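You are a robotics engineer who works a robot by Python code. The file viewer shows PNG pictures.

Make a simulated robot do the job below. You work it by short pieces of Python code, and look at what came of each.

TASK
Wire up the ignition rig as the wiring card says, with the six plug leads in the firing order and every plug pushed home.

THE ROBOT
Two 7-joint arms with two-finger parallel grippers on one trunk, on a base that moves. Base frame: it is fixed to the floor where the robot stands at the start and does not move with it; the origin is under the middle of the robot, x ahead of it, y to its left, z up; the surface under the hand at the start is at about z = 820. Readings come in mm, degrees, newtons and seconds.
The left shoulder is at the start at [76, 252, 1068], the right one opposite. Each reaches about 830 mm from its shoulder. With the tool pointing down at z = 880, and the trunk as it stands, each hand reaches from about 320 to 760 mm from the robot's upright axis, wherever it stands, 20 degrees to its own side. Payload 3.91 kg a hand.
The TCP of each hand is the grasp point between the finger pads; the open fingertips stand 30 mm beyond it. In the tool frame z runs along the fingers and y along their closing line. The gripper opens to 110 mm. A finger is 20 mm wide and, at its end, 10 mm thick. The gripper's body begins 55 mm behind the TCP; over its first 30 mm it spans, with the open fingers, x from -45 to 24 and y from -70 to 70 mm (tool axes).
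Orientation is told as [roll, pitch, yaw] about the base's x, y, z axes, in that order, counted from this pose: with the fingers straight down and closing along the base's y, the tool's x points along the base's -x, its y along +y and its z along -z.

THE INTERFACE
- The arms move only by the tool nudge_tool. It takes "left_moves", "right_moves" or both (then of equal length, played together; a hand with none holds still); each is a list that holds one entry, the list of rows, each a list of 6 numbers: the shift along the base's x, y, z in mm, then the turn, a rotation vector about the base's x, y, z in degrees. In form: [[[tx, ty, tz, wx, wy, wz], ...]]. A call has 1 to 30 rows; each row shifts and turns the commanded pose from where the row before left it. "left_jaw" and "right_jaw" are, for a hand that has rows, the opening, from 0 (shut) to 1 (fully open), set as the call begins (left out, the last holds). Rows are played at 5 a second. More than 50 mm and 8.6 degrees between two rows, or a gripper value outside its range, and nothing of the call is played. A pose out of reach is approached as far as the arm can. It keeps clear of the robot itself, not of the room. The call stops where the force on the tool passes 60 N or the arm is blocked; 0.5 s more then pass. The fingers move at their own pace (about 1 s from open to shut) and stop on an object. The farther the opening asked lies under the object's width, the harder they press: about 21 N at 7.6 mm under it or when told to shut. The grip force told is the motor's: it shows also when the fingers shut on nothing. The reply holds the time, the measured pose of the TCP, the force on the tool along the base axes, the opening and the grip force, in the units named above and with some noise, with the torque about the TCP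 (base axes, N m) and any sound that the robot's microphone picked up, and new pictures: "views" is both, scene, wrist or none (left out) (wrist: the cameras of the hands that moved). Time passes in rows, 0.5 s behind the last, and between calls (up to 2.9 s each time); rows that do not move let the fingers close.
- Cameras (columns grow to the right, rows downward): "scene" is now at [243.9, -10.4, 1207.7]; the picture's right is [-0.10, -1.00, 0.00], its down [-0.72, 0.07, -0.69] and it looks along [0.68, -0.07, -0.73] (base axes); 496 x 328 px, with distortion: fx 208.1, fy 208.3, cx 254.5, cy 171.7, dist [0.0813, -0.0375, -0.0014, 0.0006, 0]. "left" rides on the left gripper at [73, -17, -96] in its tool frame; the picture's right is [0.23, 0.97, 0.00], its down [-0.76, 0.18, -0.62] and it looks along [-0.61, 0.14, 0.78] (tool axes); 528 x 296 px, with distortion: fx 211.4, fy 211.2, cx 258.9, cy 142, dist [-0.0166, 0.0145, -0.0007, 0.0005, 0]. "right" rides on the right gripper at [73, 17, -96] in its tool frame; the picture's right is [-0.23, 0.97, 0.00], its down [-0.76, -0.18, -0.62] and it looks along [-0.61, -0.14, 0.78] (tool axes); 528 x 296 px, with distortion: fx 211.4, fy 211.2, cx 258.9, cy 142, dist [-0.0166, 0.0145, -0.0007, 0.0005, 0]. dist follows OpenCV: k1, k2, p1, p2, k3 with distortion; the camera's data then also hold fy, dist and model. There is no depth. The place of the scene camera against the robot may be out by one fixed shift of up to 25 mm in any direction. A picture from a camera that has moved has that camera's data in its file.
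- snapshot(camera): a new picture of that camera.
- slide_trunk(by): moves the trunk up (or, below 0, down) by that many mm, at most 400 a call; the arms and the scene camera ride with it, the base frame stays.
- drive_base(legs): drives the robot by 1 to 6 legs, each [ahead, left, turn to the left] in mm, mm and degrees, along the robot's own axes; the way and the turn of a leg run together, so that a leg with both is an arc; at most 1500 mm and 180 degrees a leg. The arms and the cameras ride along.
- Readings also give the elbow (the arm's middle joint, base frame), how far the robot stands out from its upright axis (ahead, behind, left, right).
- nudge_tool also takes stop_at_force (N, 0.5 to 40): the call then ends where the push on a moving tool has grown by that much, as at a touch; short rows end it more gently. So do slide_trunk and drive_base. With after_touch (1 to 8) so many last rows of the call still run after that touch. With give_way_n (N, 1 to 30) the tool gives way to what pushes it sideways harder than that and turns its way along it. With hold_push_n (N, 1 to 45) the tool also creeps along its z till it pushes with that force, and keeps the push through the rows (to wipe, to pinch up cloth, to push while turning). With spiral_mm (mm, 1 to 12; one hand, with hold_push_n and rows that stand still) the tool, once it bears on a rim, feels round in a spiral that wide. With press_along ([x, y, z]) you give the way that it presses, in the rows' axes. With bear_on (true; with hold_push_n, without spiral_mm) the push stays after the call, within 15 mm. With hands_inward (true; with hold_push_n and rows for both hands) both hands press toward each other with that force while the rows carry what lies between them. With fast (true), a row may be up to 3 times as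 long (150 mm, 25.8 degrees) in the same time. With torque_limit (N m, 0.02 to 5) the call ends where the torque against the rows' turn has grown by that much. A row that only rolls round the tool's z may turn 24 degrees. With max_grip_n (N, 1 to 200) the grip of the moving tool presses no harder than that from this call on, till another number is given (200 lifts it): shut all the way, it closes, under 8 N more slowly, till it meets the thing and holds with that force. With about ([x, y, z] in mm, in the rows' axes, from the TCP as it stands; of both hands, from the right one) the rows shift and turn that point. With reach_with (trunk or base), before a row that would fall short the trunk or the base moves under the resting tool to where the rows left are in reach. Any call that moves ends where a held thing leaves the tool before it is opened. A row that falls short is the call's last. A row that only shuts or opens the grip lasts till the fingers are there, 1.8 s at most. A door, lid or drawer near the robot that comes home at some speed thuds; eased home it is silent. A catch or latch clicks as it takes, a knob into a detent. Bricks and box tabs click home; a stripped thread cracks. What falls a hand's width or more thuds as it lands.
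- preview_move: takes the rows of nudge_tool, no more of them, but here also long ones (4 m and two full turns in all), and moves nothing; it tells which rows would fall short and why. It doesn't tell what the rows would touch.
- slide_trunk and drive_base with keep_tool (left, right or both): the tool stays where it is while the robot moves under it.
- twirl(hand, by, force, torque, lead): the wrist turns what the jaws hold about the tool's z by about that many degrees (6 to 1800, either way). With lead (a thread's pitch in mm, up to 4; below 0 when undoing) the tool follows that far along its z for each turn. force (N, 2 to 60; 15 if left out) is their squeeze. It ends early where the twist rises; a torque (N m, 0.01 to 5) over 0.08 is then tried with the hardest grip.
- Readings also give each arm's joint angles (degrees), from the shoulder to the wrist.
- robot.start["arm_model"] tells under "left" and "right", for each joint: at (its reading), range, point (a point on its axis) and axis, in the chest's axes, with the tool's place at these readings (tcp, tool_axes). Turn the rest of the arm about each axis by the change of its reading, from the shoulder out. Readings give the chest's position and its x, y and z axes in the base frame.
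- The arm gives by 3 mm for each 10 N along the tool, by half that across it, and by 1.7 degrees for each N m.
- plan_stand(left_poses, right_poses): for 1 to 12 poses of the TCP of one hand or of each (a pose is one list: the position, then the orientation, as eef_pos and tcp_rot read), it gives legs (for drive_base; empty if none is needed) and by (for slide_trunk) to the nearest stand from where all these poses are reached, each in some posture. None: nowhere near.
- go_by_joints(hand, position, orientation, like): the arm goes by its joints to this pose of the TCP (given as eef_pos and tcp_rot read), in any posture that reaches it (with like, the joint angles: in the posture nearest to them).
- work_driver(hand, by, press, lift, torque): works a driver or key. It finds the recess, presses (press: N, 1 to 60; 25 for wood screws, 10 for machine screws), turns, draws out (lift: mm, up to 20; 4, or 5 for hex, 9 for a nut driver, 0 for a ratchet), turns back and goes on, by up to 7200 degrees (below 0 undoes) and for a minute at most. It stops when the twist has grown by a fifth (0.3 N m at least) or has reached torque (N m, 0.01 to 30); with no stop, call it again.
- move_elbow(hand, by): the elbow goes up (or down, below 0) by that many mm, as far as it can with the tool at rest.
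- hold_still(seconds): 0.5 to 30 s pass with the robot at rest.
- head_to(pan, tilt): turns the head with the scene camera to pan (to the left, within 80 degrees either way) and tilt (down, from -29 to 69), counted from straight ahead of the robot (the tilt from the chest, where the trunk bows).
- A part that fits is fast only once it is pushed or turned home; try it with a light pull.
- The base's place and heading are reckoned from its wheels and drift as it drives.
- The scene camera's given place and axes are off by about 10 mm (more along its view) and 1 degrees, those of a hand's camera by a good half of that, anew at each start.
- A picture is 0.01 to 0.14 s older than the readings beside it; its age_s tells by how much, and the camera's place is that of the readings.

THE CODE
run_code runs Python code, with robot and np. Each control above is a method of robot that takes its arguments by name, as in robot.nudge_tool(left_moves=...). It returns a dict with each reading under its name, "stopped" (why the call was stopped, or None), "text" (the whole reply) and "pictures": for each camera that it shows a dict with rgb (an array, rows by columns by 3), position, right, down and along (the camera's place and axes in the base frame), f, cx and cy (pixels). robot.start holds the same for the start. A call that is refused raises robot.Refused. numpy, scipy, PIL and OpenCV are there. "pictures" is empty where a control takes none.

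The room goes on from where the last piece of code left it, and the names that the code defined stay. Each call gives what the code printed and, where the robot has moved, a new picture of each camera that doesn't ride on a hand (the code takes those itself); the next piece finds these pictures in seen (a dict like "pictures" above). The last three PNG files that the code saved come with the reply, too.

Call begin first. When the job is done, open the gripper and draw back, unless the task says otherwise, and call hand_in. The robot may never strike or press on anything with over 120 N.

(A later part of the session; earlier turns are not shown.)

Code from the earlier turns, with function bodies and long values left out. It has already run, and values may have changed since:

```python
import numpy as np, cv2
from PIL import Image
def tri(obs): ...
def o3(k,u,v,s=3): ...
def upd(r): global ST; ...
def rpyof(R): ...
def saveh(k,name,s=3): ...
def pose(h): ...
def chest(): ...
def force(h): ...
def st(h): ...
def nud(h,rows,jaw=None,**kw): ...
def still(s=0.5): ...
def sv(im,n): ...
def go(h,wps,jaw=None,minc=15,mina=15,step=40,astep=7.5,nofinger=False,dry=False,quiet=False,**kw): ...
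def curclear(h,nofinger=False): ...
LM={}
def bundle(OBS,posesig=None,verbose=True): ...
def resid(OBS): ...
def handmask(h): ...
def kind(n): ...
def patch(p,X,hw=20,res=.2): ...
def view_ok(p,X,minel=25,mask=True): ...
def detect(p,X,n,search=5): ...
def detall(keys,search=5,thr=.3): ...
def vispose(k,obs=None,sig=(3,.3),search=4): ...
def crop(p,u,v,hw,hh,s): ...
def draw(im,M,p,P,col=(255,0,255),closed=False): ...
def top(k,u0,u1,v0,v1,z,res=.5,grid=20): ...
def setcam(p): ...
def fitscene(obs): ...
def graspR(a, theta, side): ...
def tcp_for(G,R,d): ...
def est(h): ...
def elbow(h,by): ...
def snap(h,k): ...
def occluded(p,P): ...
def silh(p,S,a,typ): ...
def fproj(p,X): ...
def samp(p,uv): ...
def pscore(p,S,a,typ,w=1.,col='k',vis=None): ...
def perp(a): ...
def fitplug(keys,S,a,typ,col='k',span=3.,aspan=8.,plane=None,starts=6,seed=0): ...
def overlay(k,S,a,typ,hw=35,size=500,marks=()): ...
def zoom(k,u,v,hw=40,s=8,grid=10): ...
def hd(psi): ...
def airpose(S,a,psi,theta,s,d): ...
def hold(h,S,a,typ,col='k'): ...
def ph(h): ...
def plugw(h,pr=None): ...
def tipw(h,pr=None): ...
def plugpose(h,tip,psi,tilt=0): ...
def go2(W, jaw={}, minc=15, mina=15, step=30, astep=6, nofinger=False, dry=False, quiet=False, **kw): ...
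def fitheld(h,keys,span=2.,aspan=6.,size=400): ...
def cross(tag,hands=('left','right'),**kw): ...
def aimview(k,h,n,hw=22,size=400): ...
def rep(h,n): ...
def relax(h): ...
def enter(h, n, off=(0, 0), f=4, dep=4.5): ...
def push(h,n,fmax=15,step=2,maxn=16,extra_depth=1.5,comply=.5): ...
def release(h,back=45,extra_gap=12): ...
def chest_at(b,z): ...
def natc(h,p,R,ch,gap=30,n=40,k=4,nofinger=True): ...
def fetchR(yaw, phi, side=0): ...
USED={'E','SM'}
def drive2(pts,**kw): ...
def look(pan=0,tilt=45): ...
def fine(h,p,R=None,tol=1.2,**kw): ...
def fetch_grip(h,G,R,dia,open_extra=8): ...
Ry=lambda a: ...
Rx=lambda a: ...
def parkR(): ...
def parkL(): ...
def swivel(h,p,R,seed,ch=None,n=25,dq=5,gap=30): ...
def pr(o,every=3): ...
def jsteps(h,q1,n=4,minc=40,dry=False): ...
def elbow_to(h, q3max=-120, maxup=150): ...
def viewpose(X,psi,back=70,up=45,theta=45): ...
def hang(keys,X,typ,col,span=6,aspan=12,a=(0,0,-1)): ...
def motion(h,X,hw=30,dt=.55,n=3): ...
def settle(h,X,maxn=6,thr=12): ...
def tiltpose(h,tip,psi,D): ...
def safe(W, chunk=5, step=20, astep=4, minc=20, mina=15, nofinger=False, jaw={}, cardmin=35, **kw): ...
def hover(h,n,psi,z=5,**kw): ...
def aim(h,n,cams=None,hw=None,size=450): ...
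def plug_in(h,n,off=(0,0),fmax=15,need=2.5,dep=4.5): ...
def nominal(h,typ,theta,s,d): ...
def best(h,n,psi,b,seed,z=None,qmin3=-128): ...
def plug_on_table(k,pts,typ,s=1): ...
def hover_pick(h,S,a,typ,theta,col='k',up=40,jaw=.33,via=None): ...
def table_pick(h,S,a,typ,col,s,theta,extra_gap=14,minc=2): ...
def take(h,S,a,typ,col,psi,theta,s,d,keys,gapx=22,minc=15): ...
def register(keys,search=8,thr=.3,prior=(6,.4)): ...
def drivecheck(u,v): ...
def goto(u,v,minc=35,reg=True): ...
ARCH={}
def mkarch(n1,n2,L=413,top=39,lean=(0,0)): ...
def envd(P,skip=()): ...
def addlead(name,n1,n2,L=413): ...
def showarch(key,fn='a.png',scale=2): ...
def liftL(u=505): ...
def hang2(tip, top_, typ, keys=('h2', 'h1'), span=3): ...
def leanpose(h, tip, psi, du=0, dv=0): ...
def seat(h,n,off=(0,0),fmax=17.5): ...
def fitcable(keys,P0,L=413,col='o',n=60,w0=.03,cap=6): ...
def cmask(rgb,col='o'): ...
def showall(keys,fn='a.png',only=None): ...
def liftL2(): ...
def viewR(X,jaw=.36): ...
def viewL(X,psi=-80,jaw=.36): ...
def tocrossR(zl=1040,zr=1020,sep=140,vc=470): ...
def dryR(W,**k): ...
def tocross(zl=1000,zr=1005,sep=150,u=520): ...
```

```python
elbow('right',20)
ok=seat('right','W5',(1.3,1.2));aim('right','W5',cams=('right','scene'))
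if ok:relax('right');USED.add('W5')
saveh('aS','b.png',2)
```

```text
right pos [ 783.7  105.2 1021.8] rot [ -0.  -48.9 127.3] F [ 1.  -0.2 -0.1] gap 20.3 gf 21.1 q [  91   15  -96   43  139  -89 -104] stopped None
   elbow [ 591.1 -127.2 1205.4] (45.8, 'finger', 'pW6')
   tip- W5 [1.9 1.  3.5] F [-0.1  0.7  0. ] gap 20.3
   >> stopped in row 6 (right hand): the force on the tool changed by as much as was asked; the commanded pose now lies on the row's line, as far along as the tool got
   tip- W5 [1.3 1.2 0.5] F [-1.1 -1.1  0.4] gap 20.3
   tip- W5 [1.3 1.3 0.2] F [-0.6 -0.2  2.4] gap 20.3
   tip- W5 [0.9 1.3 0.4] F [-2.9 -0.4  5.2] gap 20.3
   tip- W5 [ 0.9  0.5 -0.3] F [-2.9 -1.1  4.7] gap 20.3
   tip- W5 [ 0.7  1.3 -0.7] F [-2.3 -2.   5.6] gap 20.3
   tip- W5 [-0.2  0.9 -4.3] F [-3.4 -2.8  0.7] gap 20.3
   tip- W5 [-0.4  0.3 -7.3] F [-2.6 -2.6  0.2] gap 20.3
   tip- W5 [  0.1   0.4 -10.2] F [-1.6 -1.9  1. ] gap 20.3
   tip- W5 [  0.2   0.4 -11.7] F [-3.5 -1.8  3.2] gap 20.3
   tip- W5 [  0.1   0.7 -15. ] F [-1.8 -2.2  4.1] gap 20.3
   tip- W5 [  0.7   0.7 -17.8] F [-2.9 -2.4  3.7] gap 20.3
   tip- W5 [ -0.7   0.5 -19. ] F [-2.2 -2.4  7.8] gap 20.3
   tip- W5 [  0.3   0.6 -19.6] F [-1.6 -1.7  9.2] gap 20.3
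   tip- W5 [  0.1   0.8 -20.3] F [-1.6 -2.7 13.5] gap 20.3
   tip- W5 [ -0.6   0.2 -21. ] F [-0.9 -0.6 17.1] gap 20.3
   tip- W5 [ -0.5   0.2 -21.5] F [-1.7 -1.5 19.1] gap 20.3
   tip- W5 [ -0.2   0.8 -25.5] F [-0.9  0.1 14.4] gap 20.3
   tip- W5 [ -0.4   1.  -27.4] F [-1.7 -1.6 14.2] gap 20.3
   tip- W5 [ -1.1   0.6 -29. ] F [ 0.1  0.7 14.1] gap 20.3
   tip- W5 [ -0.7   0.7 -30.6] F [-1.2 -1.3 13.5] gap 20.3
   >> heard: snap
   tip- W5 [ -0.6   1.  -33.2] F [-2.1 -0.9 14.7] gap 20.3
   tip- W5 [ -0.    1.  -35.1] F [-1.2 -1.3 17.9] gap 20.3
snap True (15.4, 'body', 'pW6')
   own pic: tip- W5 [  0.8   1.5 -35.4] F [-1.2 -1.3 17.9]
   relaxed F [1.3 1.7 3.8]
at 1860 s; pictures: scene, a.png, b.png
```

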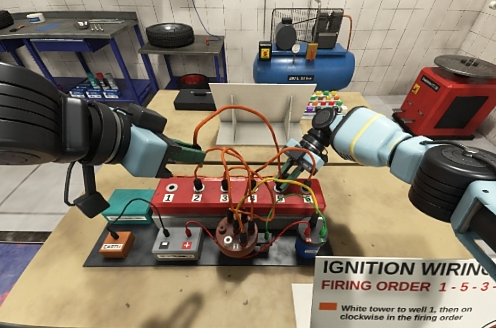

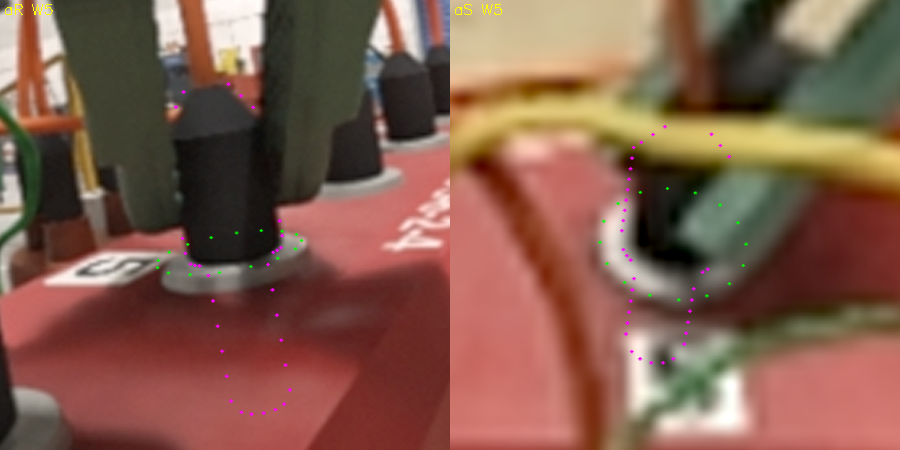

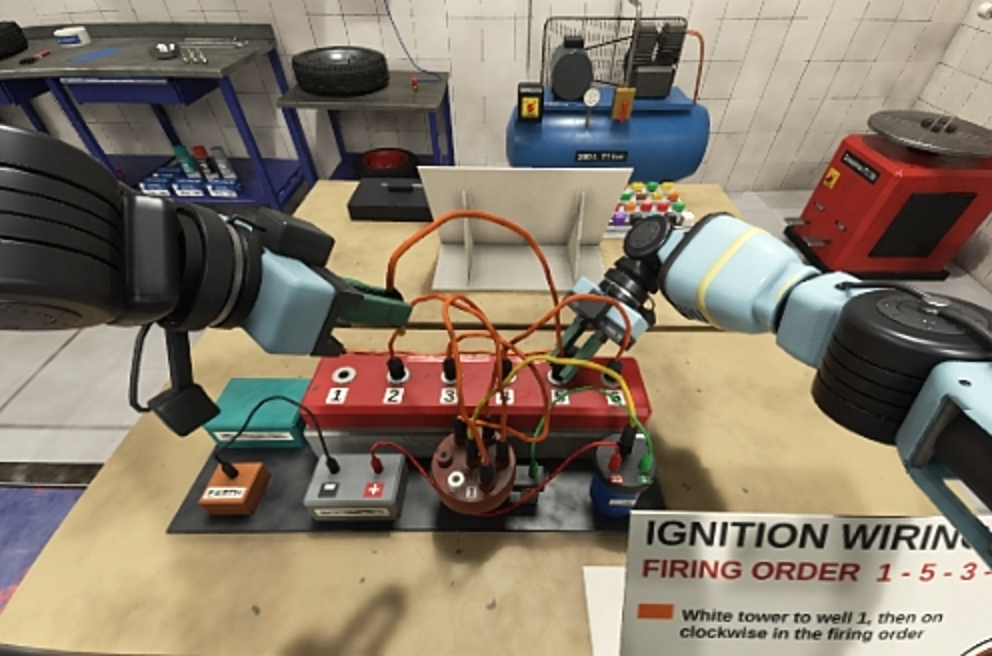

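```python
for i in range(6):
    nud('right',[[0,0,-1,0,0,0]]*2+[[0]*6]*3);d=rep('right','W5')
    if force('right')[2]>20:break
release('right',back=40,extra_gap=12)
pR,RR=pose('right')
go('right',[(pR+[22,8,25],(0,-48,116)),((838,115,1240),(0,-48,103))],step=10,astep=3,stop_at_force=3,minc=8,nofinger=True);print(curclear('right'))
go('right',[((820,60,1300),(0,-48,85))],step=20,astep=5)
still();snap('scene','s');saveh('s','a.png',2)
for ps in (-35,-50,-60):
    go('left',[plugpose('left',(635,290,1060),ps),plugpose('left',(638,285,980),ps),plugpose('left',LM['T5']+[0,0,-16],ps)],dry=True,nofinger=True,step=15,astep=3)
```

```text
tip- W5 [ -0.1   1.1 -35.1] F [0.5 0.4 9.3] gap 20.3
   tip- W5 [ -0.2   1.3 -35.1] F [-0.3 -0.1 12.8] gap 20.3
   tip- W5 [ -0.3   1.3 -35.1] F [-2.1  0.  15.3] gap 20.3
   tip- W5 [ -0.4   0.9 -35.1] F [-3.3 -0.6 20.2] gap 20.3
   relaxed F [-1.2  3.   5.9]
right pos [ 802.3   80.8 1007.2] rot [ -0.  -48.8 127.5] F [-0.1 -0.  -0.2] gap 32.4 gf 0.0 q [  88    9  -93   27  135  -97 -112] stopped None
right pos [ 838.1  112.7 1237.5] rot [ -0.1 -47.7 103.2] F [ 0.7 -1.1 -1.7] gap 32.4 gf 0.0 q [109  16 -88  44 139 -86 -73] stopped None
(138.1, 'upper', 'card')
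right pos [ 820.    61.6 1298.9] rot [ -0.3 -48.   85.1] F [-0.9 -0.6  0.4] gap 32.4 gf 0.2 q [117  32 -92  66 138 -72 -52] stopped None
  sim left {'clear': (50.7, 'body', 'blackarch'), 'arms': (262.9, 'finger', 'finger'), 'err': 25.3, 'mg': 1, 'q': array([ 104,   41, -132,  137,    4,  -55,   99])}
  sim left {'clear': (30.4, 'body', 'blackarch'), 'arms': (263.4, 'finger', 'finger'), 'err': 0.6, 'mg': 1, 'q': array([ 75,  56, -96, 133,  27, -40,  49])}
  sim left {'clear': (23.2, 'body', 'blackarch'), 'arms': (263.7, 'finger', 'finger'), 'err': 0.6, 'mg': 3, 'q': array([ 77,  58, -97, 129,  44, -31,  28])}
at 1882 s; pictures: scene, a.png
```

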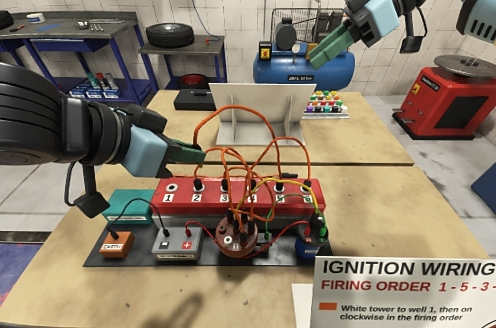

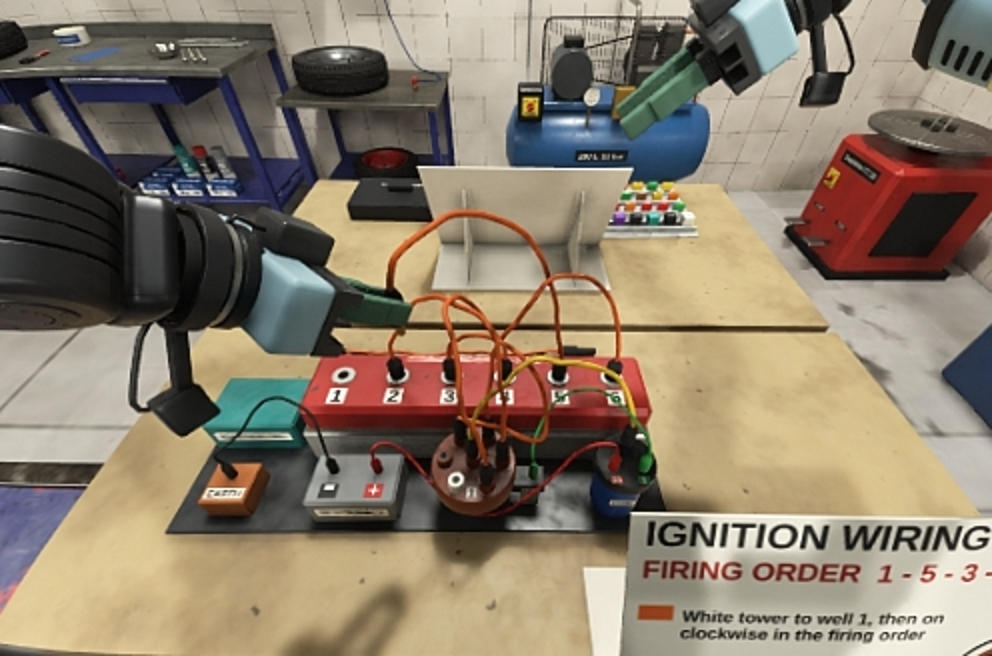

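```python
go('left',[plugpose('left',(645,300,1090),-52),plugpose('left',(638,290,1010),-55)],nofinger=True,step=10,astep=3,stop_at_force=2.5)
still();snap('scene','s');saveh('s','b.png',2)
go('left',[plugpose('left',(640,283,970),-55),plugpose('left',LM['T5']+[0,0,7],-55)],nofinger=True,step=6,astep=3,stop_at_force=2.5)
still();snap('scene','s');snap('left','aL');register(['aL','s'],search=4)
aim('left','T5',cams=('left','scene'));saveh('aS','c.png',2)
```

```text
left pos [ 625.8  309.  1061.1] rot [  0.  -49.5 -55. ] F [-0.1 -0.4  1.2] gap 15.5 gf 21.0 q [ 87  63 -94 138  51 -40  34] stopped None
left pos [632.7 292.5 997.4] rot [  0.  -49.5 -54.9] F [ 0.7  0.1 -0.1] gap 15.5 gf 20.5 q [ 77  58 -94 133  38 -38  38] stopped None
register [0.05, 0.28, -1.36] n {'aL': 1, 's': 2} pic corr [[0.0, -0.1, 0.3], [-0.1, 0.5, 0.1]] base [258.1 181.9  -0.5]
   own pic: tip- T5 [ 0.2 -3.2  6.6] F [-0.2 -0.4  0.2]
at 1893 s; pictures: scene, b.png, a.png, c.png
```

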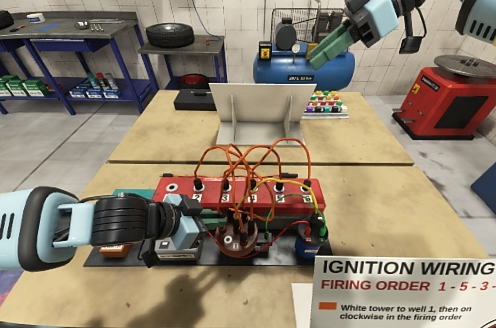

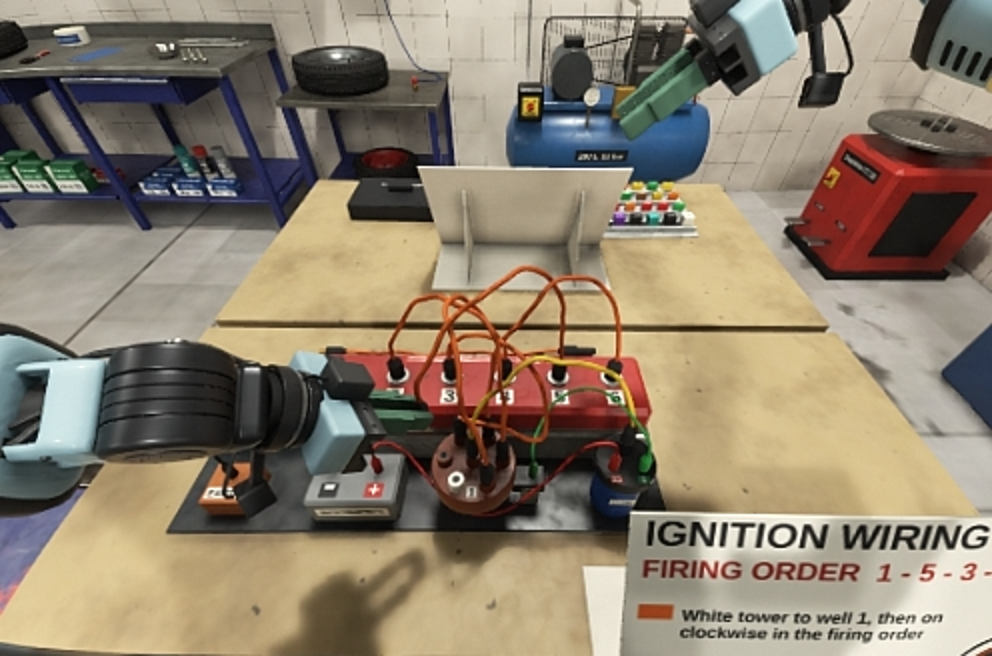

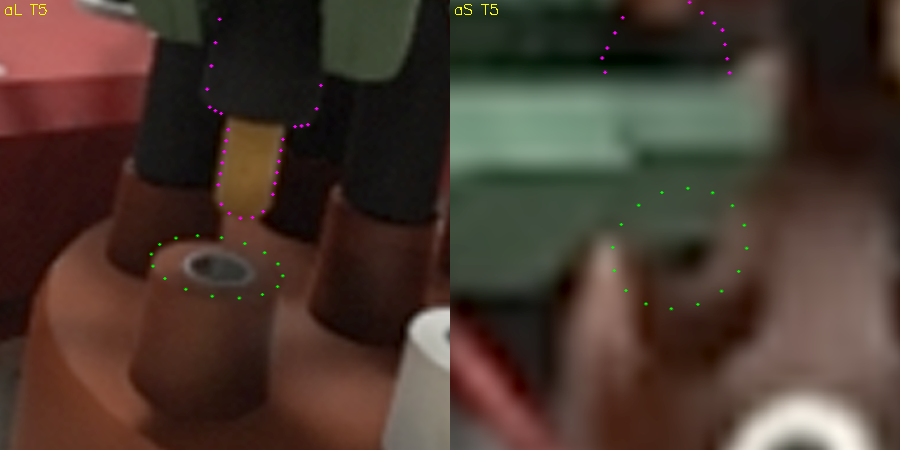

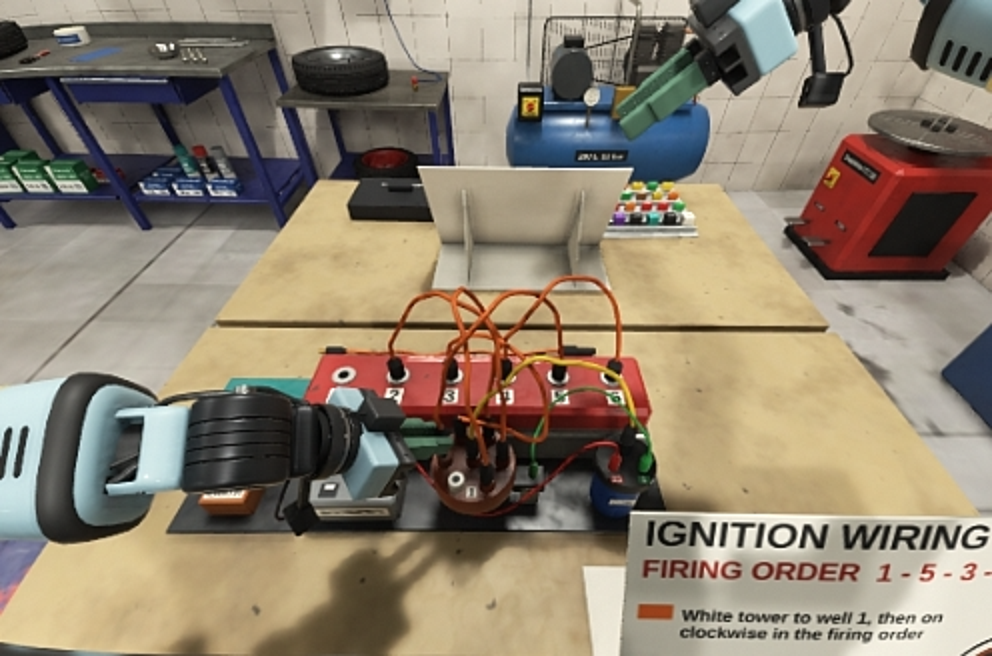

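```python
fine('left',*plugpose('left',LM['T5']+[0,0,4],-55));still();aim('left','T5',cams=('left',));Image.open('a.png').save('b.png')
ok=seat('left','T5',(-.1,0),fmax=19);aim('left','T5',cams=('left',))
if ok:relax('left');USED.add('T5')
```

```text
own pic: tip- T5 [ 0.9 -0.2  4.9] F [-0.7  0.4  0. ]
   tip- T5 [-0.4  1.4  2.3] F [ 0.4 -0.2  0. ] gap 15.5
   tip- T5 [ 0.1 -0.1 -3.8] F [ 1.9 -1.6  2.4] gap 15.5
   tip- T5 [-0.1 -0.4 -6.3] F [ 2.7 -2.8  5. ] gap 15.5
   tip- T5 [ 1.  -0.3 -7.9] F [ 1.8 -2.8  2.5] gap 15.5
   tip- T5 [ 0.  -0.5 -9.8] F [ 0.7 -2.2  5.9] gap 15.5
   tip- T5 [ -0.2  -0.2 -10.6] F [0.6 0.5 8. ] gap 15.5
   tip- T5 [ -0.3  -0.6 -12. ] F [ 0.7  1.4 12.6] gap 15.5
   tip- T5 [ -0.1  -0.8 -12.3] F [-0.1  1.5 14.3] gap 15.5
   tip- T5 [ -0.1  -0.6 -12.8] F [ 1.1 -0.1 15.9] gap 15.5
   >> heard: snap
   tip- T5 [  0.5  -0.8 -15.6] F [-0.1 -0.8 14.1] gap 15.5
   tip- T5 [  0.4  -1.  -15.7] F [ 0.4  1.2 20.1] gap 15.5
snap True (23.7, 'body', 'blackarch')
   own pic: tip- T5 [  1.1  -1.1 -16.4] F [ 0.4  1.2 20.1]
   relaxed F [ 2.8 -4.6  3.6]
at 1909 s; pictures: scene, b.png, a.png
```

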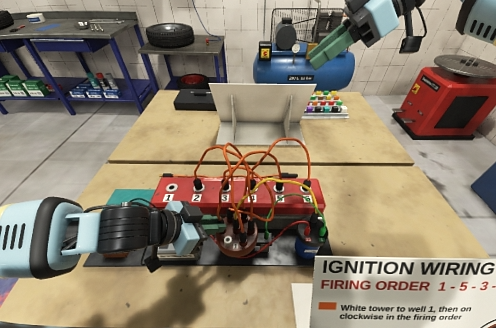

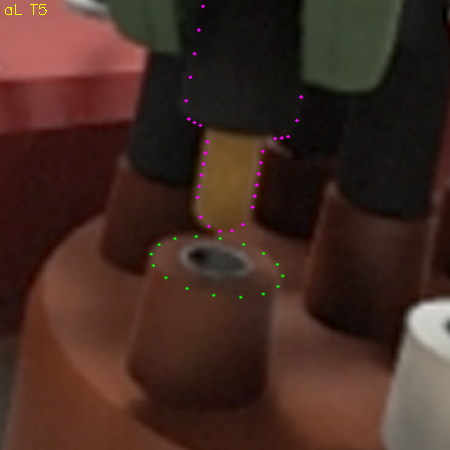

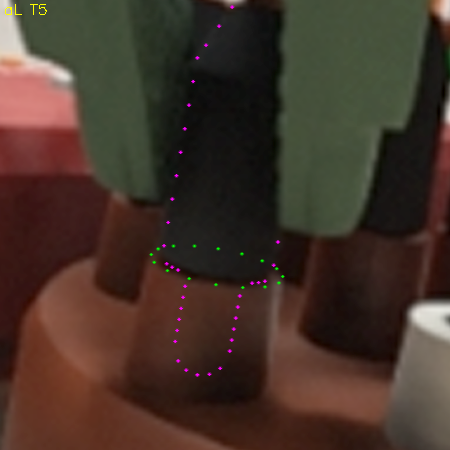

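```python
release('left',back=45,extra_gap=7)
pL,RL=pose('left')
go('left',[(pL+[5,35,70],(0,-45,-60))],step=10,astep=3,stop_at_force=4,minc=10)
snap('left','yL');addlead('a5','T5','W5');IGN={'a5'}
safe([{'left':((660,480,1190),(0,-45,-50))},{'left':parkL(),'right':parkR()}],step=25,astep=5,chunk=8)
IGN=set();still();snap('scene','c1');saveh('c1','a.png',2)
G=np.array([937,537,828.])
for b in [(250,400),(255,450)]:
  for z in (1255,1185):
    for phi in (14,25):
        R=fetchR(-90,phi);p=tcp_for(G,R,2);print(b,z,phi,rpyof(R));natc('left',p,R,chest_at(b,z),k=2)
```

```text
relaxed F [ 0.5 -0.1  0.6]
left pos [ 613.5  320.8 1004.3] rot [ -0.  -49.2 -54.9] F [-0.2 -0.6 -0.4] gap 22.5 gf 0.0 q [ 79  65 -96 137  40 -35  35] stopped None
left pos [ 618.7  356.4 1076.3] rot [  0.  -44.9 -60. ] F [-0.  -0.6  0.6] gap 22.5 gf 0.1 q [ 95  72 -96 137  76 -40   9] stopped None
left pos [ 757.8  552.1 1249.9] rot [ -0.1 -49.7 -30.1] F [ 0.2 -1.3 -0.3] gap 22.5 gf 0.0 q [112  78 -86 107  98 -56   1] stopped None
      (231.3, 'cam', 'blackarch')
right pos [ 758.5 -188.  1299.7] rot [ -0.2 -50.2  25. ] F [-0.4  0.7 -0.9] gap 32.4 gf 0.0 q [ 135   74 -105  105   99  -57    8] stopped None
      (214.3, 'upper', 'card')
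(250, 400) 1255 14 [ 14.   0. -90.]
   left none
(250, 400) 1255 25 [ 25.   0. -90.]
   left 28 [79, 5, -84, 32, 59, -52, -54] elbow [ 575.  651. 1124.] (20.0, 'body', 'block')
   left 28 [78, 5, -83, 32, -122, 52, 126] elbow [ 575.  651. 1123.] (20.0, 'body', 'block')
(250, 400) 1185 14 [ 14.   0. -90.]
   left 35 [96, 12, -83, 48, -113, 71, 128] elbow [ 622.  692. 1089.] (27.0, 'body', 'block')
   left 32 [88, 9, -61, 48, 49, -79, -57] elbow [ 611.  680. 1054.] (11.7, 'fore', 'blackarch')
(250, 400) 1185 25 [ 25.   0. -90.]
   left 31 [87, 18, -72, 64, -133, 70, 136] elbow [ 601.  725. 1048.] (19.7, 'fore', 'blackarch')
   left 30 [87, 18, -72, 64, -134, 70, 136] elbow [ 601.  725. 1048.] (19.6, 'fore', 'blackarch')
(255, 450) 1255 14 [ 14.   0. -90.]
   left none
(255, 450) 1255 25 [ 25.   0. -90.]
   left 20 [78, -3, -81, 25, 55, -52, -54] elbow [ 577.  654. 1124.] (20.0, 'body', 'block')
   left 20 [80, -3, -91, 25, -115, 50, 128] elbow [ 580.  655. 1131.] (20.0, 'body', 'block')
(255, 450) 1185 14 [ 14.   0. -90.]
   left 29 [98, 6, -88, 44, -109, 69, 132] elbow [ 631.  704. 1097.] (27.0, 'body', 'block')
   left 26 [89, 3, -64, 44, 49, -78, -53] elbow [ 620.  695. 1060.] (23.5, 'fore', 'blackarch')
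(255, 450) 1185 25 [ 25.   0. -90.]
   left 33 [84, 10, -65, 61, 39, -74, -44] elbow [ 606.  733. 1033.] (20.0, 'body', 'block')
   left 31 [89, 12, -76, 61, -133, 70, 141] elbow [ 615.  741. 1055.] (20.0, 'body', 'block')
at 1924 s; pictures: scene, a.png
```

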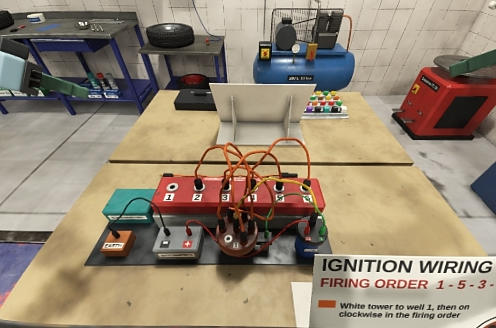

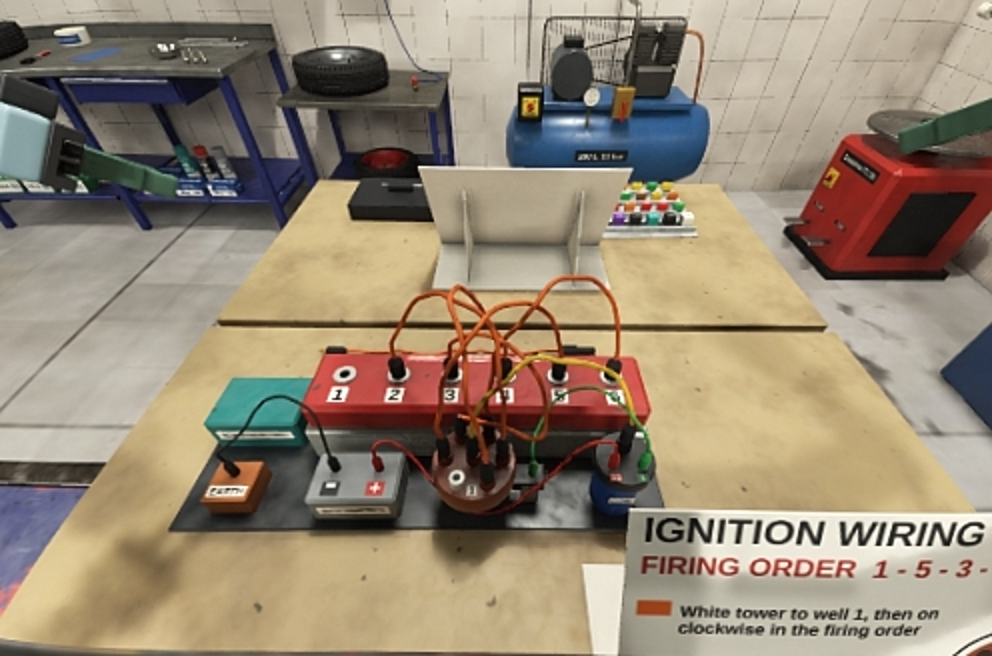

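```python
ARCH['a5']=fitcable(['c1','yL'],ARCH['a5'][np.linspace(0,49,9).astype(int)],L=420,w0=.2,cap=3)
goto(252,400)
r=upd(robot.slide_trunk(by=-60));st('left');st('right');print(chest()[0],curclear('right'),curclear('left'))
R=fetchR(-90,14);G=np.array([937,537,828.]);p=tcp_for(G,R,2)
W=[((800,680,1130),(5,-20,-65)),(p+[-25,25,150],R),(p-R[:,2]*60,R),(p,R)]
go('left',W,dry=True,nofinger=True,step=30,astep=6)
```

```text
len 406.8667652359571
  drive clear (141.5, 'finger', 'a6', 'right')
base [255.4 399.4  -0.1] None
register: too few 1
left pos [ 751.1  770.7 1193. ] rot [  0.2 -49.8 -30.3] F [0.3 0.5 0.1] gap 22.5 gf 0.0 q [ 82  79 -35 115  93 -66   4] stopped None
right pos [ 750.3   28.1 1241.7] rot [ -0.4 -50.3  25.2] F [ 0.1 -0.2  0.1] gap 32.4 gf 0.1 q [ 98  75 -43 113  90 -74  12] stopped None
[ 281.   400.9 1199.9] (86.4, 'upper', 'card') (239.1, 'finger', 'blackarch')
  sim left {'clear': (27.0, 'body', 'block'), 'arms': (368.0, 'upper', 'upper'), 'err': 0.1, 'mg': 15, 'q': array([ 90,  10, -74,  45,  59, -73, -55])}
at 1929 s; pictures: scene
```

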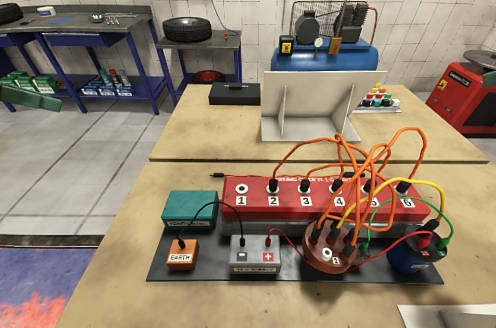

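```python
elbow_to('right',-100,150)
safe([{'left':w} for w in W[:-1]],jaw={'left':.3},nofinger=True,step=30,astep=6,chunk=8,minc=15)
still();snap('left','k1');snap('scene','s')
S,a=fitplug(['k1'],np.array([937,551,828.]),np.array([0,1.,0]),'tow','k',span=7,aspan=6,plane=np.array([0,0,1.]));print(S,np.round(a,3).tolist())
sv(overlay('k1',S,a,'tow',size=600,hw=50),'a.png');saveh('k1','b.png',2)
```

```text
right pos [ 751.9   29.2 1239.6] rot [ -0.3 -50.3  25.2] F [-0.8  0.1 -0.8] gap 32.4 gf 0.0 q [132  79 -82 113  95 -65  12] stopped None
   elbow [ 379.4 -173.  1228.7] (88.5, 'finger', 'a6')
left pos [915.6 536.6 912. ] rot [ 13.9   0.2 -89.9] F [ 0.1  1.2 -0.8] gap 32.5 gf 0.0 q [ 93  16 -72  58  59 -81 -50] stopped None
      (29.2, 'body', 'cover')
[937.2 554.2 828. ] [-0.004, 1.0, 0.0]
at 1937 s; pictures: scene, a.png, b.png
```

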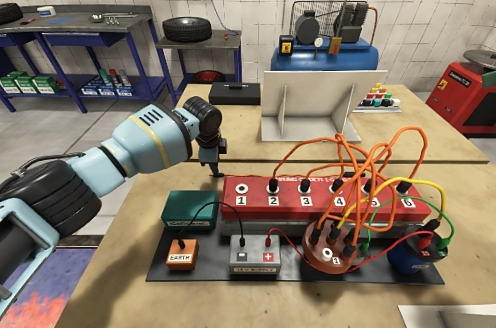

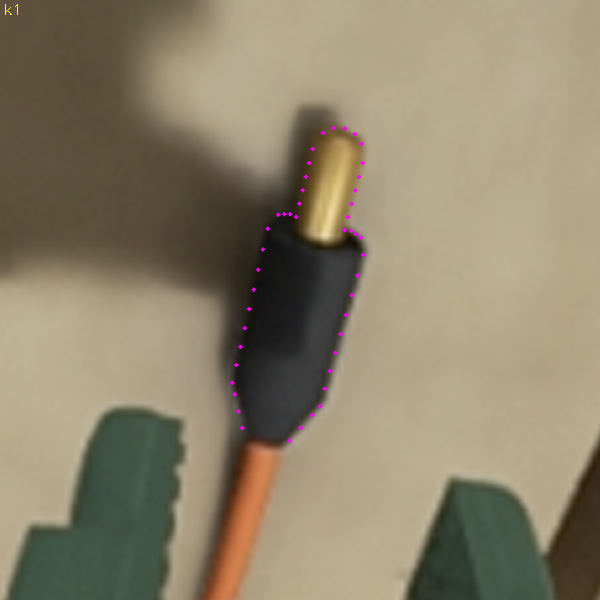

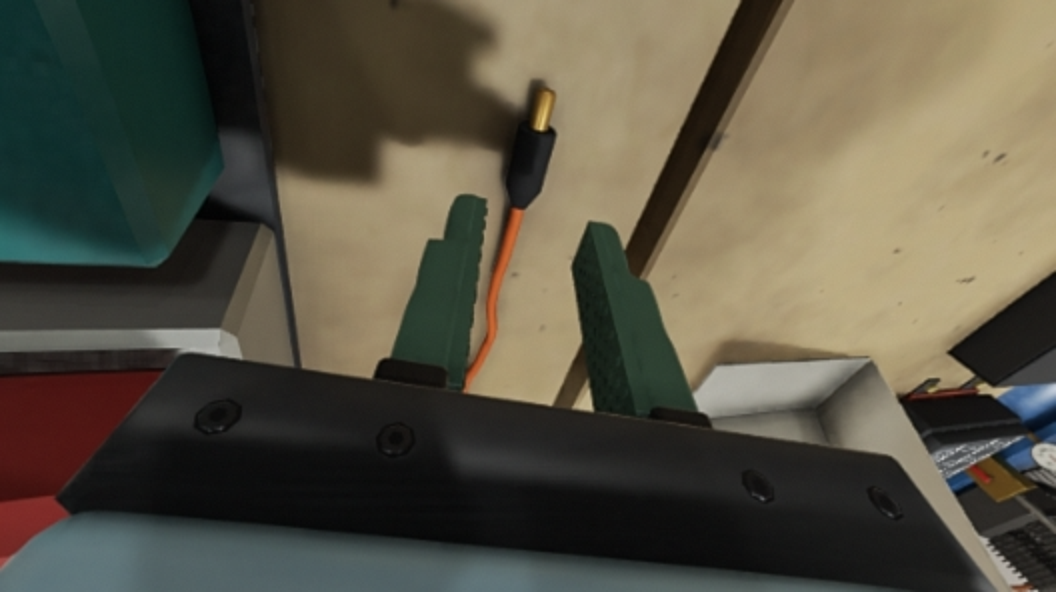

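```python
G=S-14*a;G[2]=828
fetch_grip('left',G,R,16)
pL,RL=pose('left')
go('left',[(pL+[-8,20,70],RL),((905,640,1010),fetchR(-90,22))],step=12,astep=3,nofinger=True,minc=12)
r=upd(robot.slide_trunk(by=60));st('left');st('right');print(chest()[0],curclear('right'))
snap('scene','s');saveh('s','a.png',2)
W=[((880,720,1200),fetchR(-90,38)),((850,770,1330),fetchR(-90,50)),((720,780,1330),fetchR(-90,45))]
for i in (1,2,3):go('left',W[:i],dry=True,step=15,astep=3)
```

```text
>> stopped in row 6 (left hand): the force on the tool changed by as much as was asked; the commanded pose now lies on the row's line, as far along as the tool got
   depth 2.997331385881698
left pos [930.5 539.6 854.2] rot [ 13.8   0.1 -90. ] F [ 0.2 -0.8 -0.1] gap 15.7 gf 20.5 q [ 89  11 -72  46  58 -73 -55] stopped None
left pos [ 904.5  640.2 1007.8] rot [ 22.1   0.3 -89.9] F [ 0.  -0.4  0. ] gap 15.7 gf 20.8 q [ 96  34 -66  79  60 -85 -50] stopped None
left pos [ 905.5  642.1 1065.3] rot [ 22.2   0.1 -90.1] F [-0.1 -1.1 -0.9] gap 15.7 gf 21.1 q [ 79  25 -53  65  50 -87 -61] stopped None
right pos [ 752.6   28.2 1298.1] rot [  0.1 -50.1  25. ] F [-0.8 -0.2 -0.4] gap 32.4 gf 0.1 q [ 84  68 -42 105  86 -75   9] stopped None
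[ 241.2  400.3 1259.5] (126.3, 'upper', 'card')
  sim left {'clear': (175.8, 'finger', 'teal'), 'arms': (368.0, 'upper', 'upper'), 'err': 0.4, 'mg': 26, 'q': array([ 81,  40, -46,  85,  51, -88, -61])}
  sim left {'clear': (175.8, 'finger', 'teal'), 'arms': (368.0, 'upper', 'upper'), 'err': 0.4, 'mg': 25, 'q': array([ 89,  47, -39,  89,  54, -90, -64])}
  sim left {'clear': (175.8, 'finger', 'teal'), 'arms': (368.0, 'upper', 'upper'), 'err': 0.4, 'mg': 13, 'q': array([  85,   61,  -31,  113,   68, -102,  -54])}
at 1948 s; pictures: scene, a.png
```

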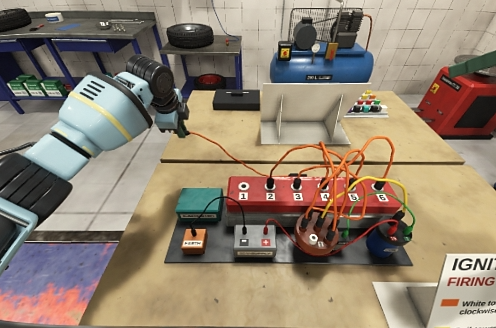

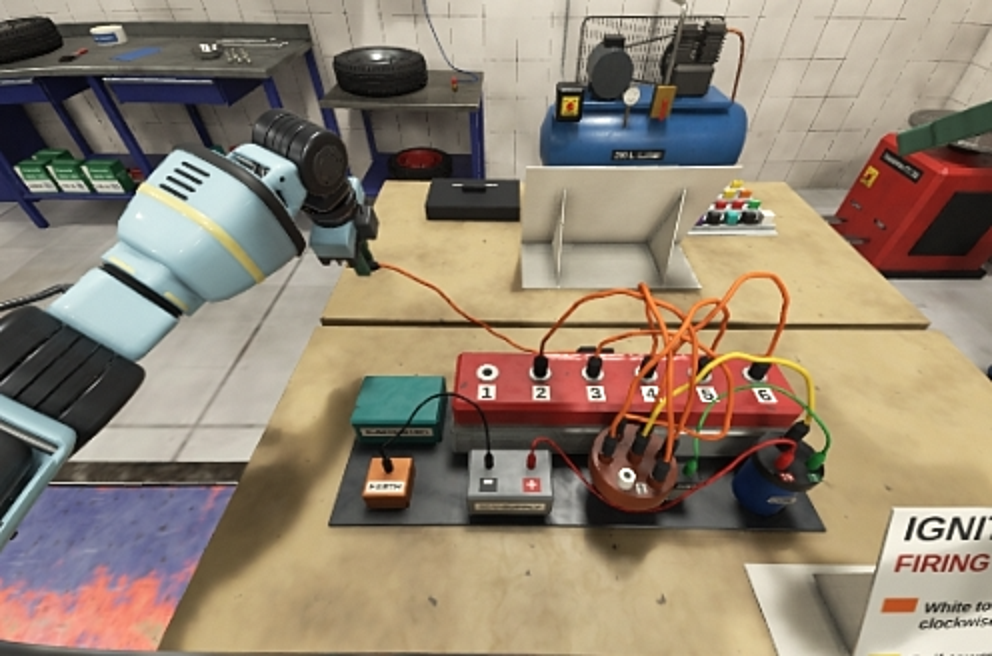

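```python
W=[((905,740,1180),fetchR(-90,38)),((890,790,1335),fetchR(-90,52))]
go('left',W,dry=True,step=15,astep=3)
go('left',W,step=12,astep=3,stop_at_force=4)
elbow_to('right',-100,150)
still(2);snap('scene','s');saveh('s','a.png',2);snap('left','aL');saveh('aL','b.png',2)
```

```text
sim left {'clear': (175.4, 'finger', 'teal'), 'arms': (368.0, 'upper', 'upper'), 'err': 0.3, 'mg': 28, 'q': array([ 92,  44, -41,  78,  52, -84, -71])}
left pos [ 891.   789.5 1340.8] rot [ 52.1  -0.2 -90. ] F [ 0.5  0.  -0.3] gap 15.7 gf 21.0 q [ 92  43 -40  77  51 -84 -72] stopped None
right pos [ 752.6   29.5 1301.2] rot [ -0.1 -50.4  25.2] F [0.1 0.1 0. ] gap 32.4 gf 0.1 q [129  74 -97 105  98 -60   8] stopped None
   elbow [ 364.6 -163.2 1313.7] (142.9, 'finger', 'a6')
at 1966 s; pictures: scene, a.png, b.png
```

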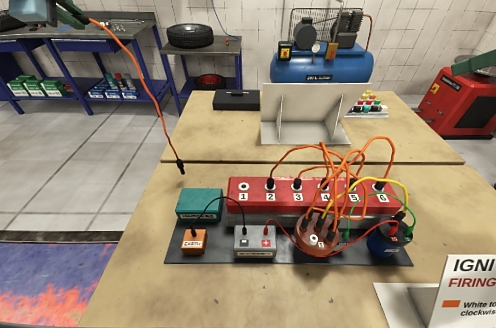

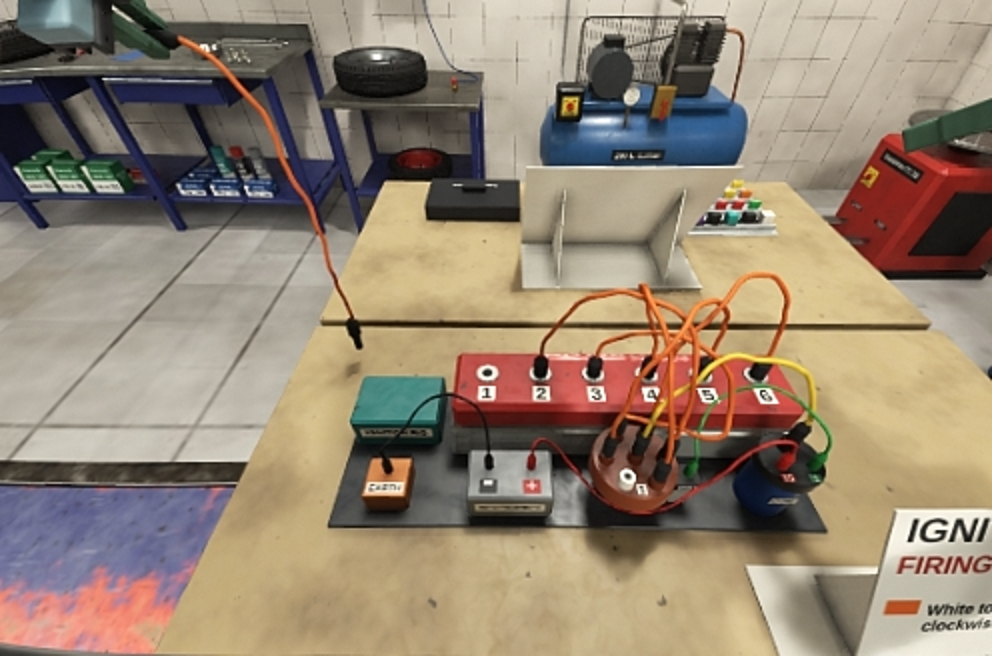

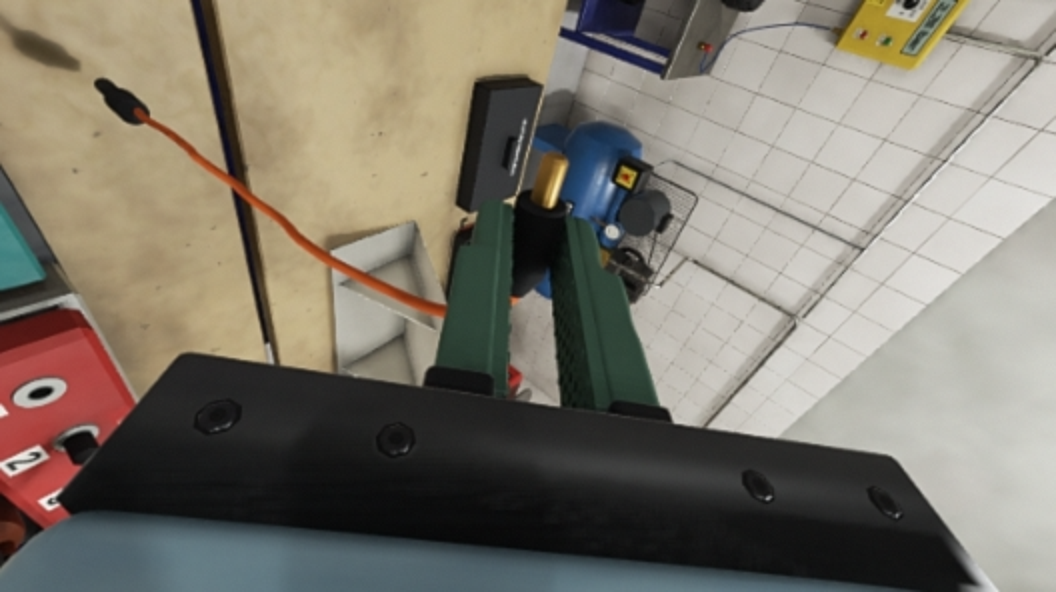

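```python
T,e=tri([o3('s',359,347,2),o3('aL',100,83,2)]);print('tip',T,e,T-pose('left')[0])
W=[((800,815,1400),fetchR(-90,55))]
go('left',W,dry=True,step=15,astep=3)
go('left',W,step=8,astep=3)
drivecheck(110,400);drive2([(110,400)],stop_at_force=5)
still(1);snap('scene','s');saveh('s','a.png',2);st('left')
```

```text
tip [908.6 686.8 865.5] [4.4, 4.4] [  18.  -102.2 -474.2]
  sim left {'clear': (318.9, 'upper', 'blackarch'), 'arms': (368.0, 'upper', 'upper'), 'err': 0.4, 'mg': 21, 'q': array([ 94,  53, -33,  93,  58, -94, -68])}
left pos [ 800.4  815.2 1400.5] rot [ 54.6   0.2 -89.9] F [ 0.7  0.1 -1.3] gap 15.7 gf 20.2 q [ 94  52 -33  92  58 -95 -68] stopped None
  drive clear (142.1, 'finger', 'a6', 'right')
base [109.3 402.4  -0.3] None
left pos [ 654.8  816.3 1399.1] rot [ 54.6   0.2 -89.9] F [-0.1  1.  -0.9] gap 15.7 gf 21.0 q [ 94  52 -33  92  58 -95 -69] stopped None
at 1976 s; pictures: scene, a.png
```

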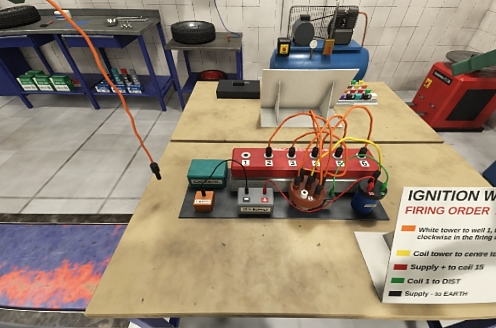

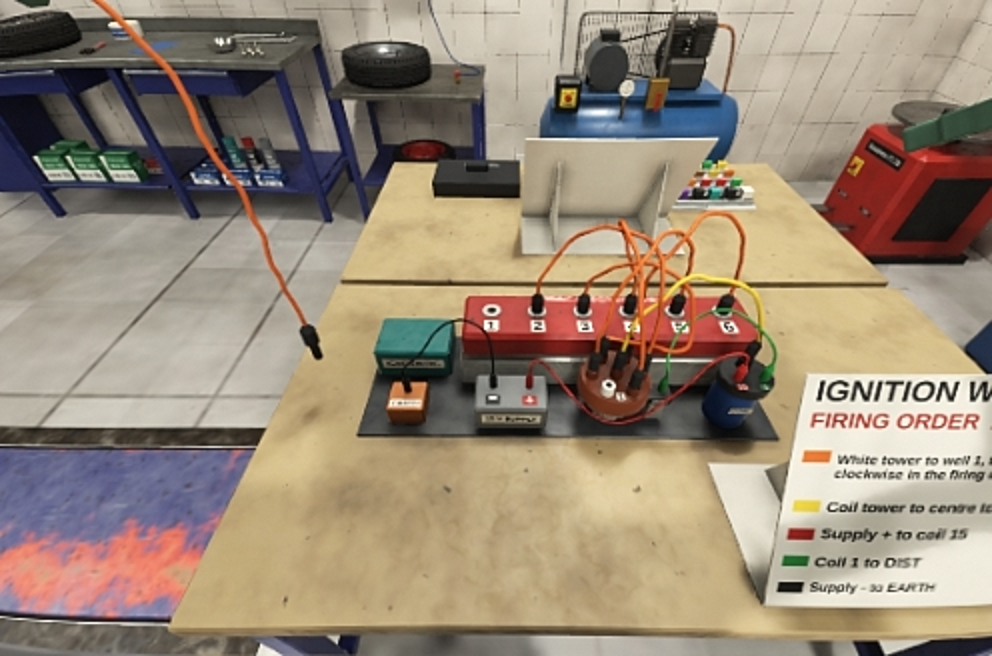

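```python
drive2([(50,400)],stop_at_force=5)
W=[((520,760,1370),fetchR(-60,45)),((450,660,1340),fetchR(0,35)),((430,600,1290),fetchR(40,28)),((440,520,1180),fetchR(50,15)),((450,420,1040),fetchR(55,5)),((455,310,900),fetchR(55,0)),((455,280,858),fetchR(55,0))]
for i in range(1,len(W)+1):go('left',W[:i],dry=True,step=20,astep=4,nofinger=True)
```

```text
base [ 46.9 398.   -0.2] None
  sim left {'clear': (374.7, 'upper', 'table'), 'arms': (368.0, 'upper', 'upper'), 'err': 0.0, 'mg': 3, 'q': array([  90,   51,  -28,  108,   64, -112,  -26])}
  sim left {'clear': (373.1, 'upper', 'table'), 'arms': (368.0, 'upper', 'upper'), 'err': 0.5, 'mg': 1, 'q': array([ 106,   51,  -50,  120,   84, -114,   62])}
  sim left {'clear': (373.1, 'upper', 'table'), 'arms': (368.0, 'upper', 'upper'), 'err': 0.5, 'mg': 1, 'q': array([ 105,   44,  -56,  124,   88, -114,  115])}
  sim left {'clear': (289.1, 'body', 'blackarch'), 'arms': (350.7, 'cam', 'upper'), 'err': 0.5, 'mg': 1, 'q': array([  95,   32,  -66,  119,   83, -110,  133])}
  sim left {'clear': (161.7, 'body', 'blackarch'), 'arms': (308.5, 'cam', 'body'), 'err': 0.5, 'mg': 1, 'q': array([  84,   17,  -78,  104,   73, -100,  138])}
  sim left {'clear': (80.9, 'body', 'cap'), 'arms': (272.5, 'wrist', 'finger'), 'err': 0.5, 'mg': 1, 'q': array([ 73,  -3, -86,  73,  65, -87, 131])}
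  sim left {'clear': (65.8, 'body', 'cap'), 'arms': (272.5, 'wrist', 'finger'), 'err': 0.6, 'mg': 1, 'q': array([ 70, -10, -89,  61,  62, -82, 128])}
at 1978 s; pictures: scene
```

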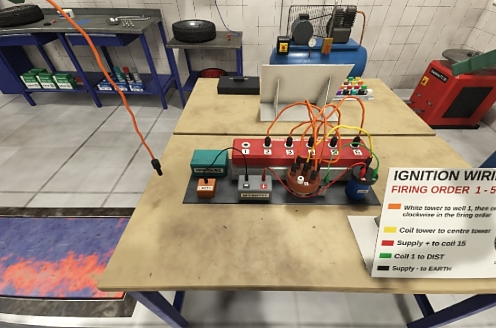

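```python
elbow_to('left',-75,150)
W=[((530,750,1370),fetchR(-55,48)),((450,660,1340),fetchR(0,40)),((430,610,1310),fetchR(40,32))]
go('left',W,dry=True,step=12,astep=3)
go('left',W,step=10,astep=3)
still(5);snap('scene','s');saveh('s','a.png',2);snap('left','aL');saveh('aL','b.png',2)
```

```text
left pos [ 596.1  813.9 1399.4] rot [ 54.5   0.3 -89.9] F [ 0.6  0.3 -0.9] gap 15.7 gf 20.9 q [117  62 -69  92  73 -79 -62] stopped None
   elbow [ 226.1  933.  1322. ] (422.4, 'finger', 'blackarch')
  sim left {'clear': (342.8, 'finger', 'blackarch'), 'arms': (368.0, 'upper', 'upper'), 'err': 0.3, 'mg': 9, 'q': array([ 116,   49,  -66,  125,   90, -106,  114])}
left pos [ 430.7  610.  1310.5] rot [-21.6 -24.   44.4] F [ 0.4  0.1 -0.7] gap 15.7 gf 21.5 q [ 122   50  -72  125   92 -103  114] stopped None
at 1996 s; pictures: scene, a.png, b.png
```

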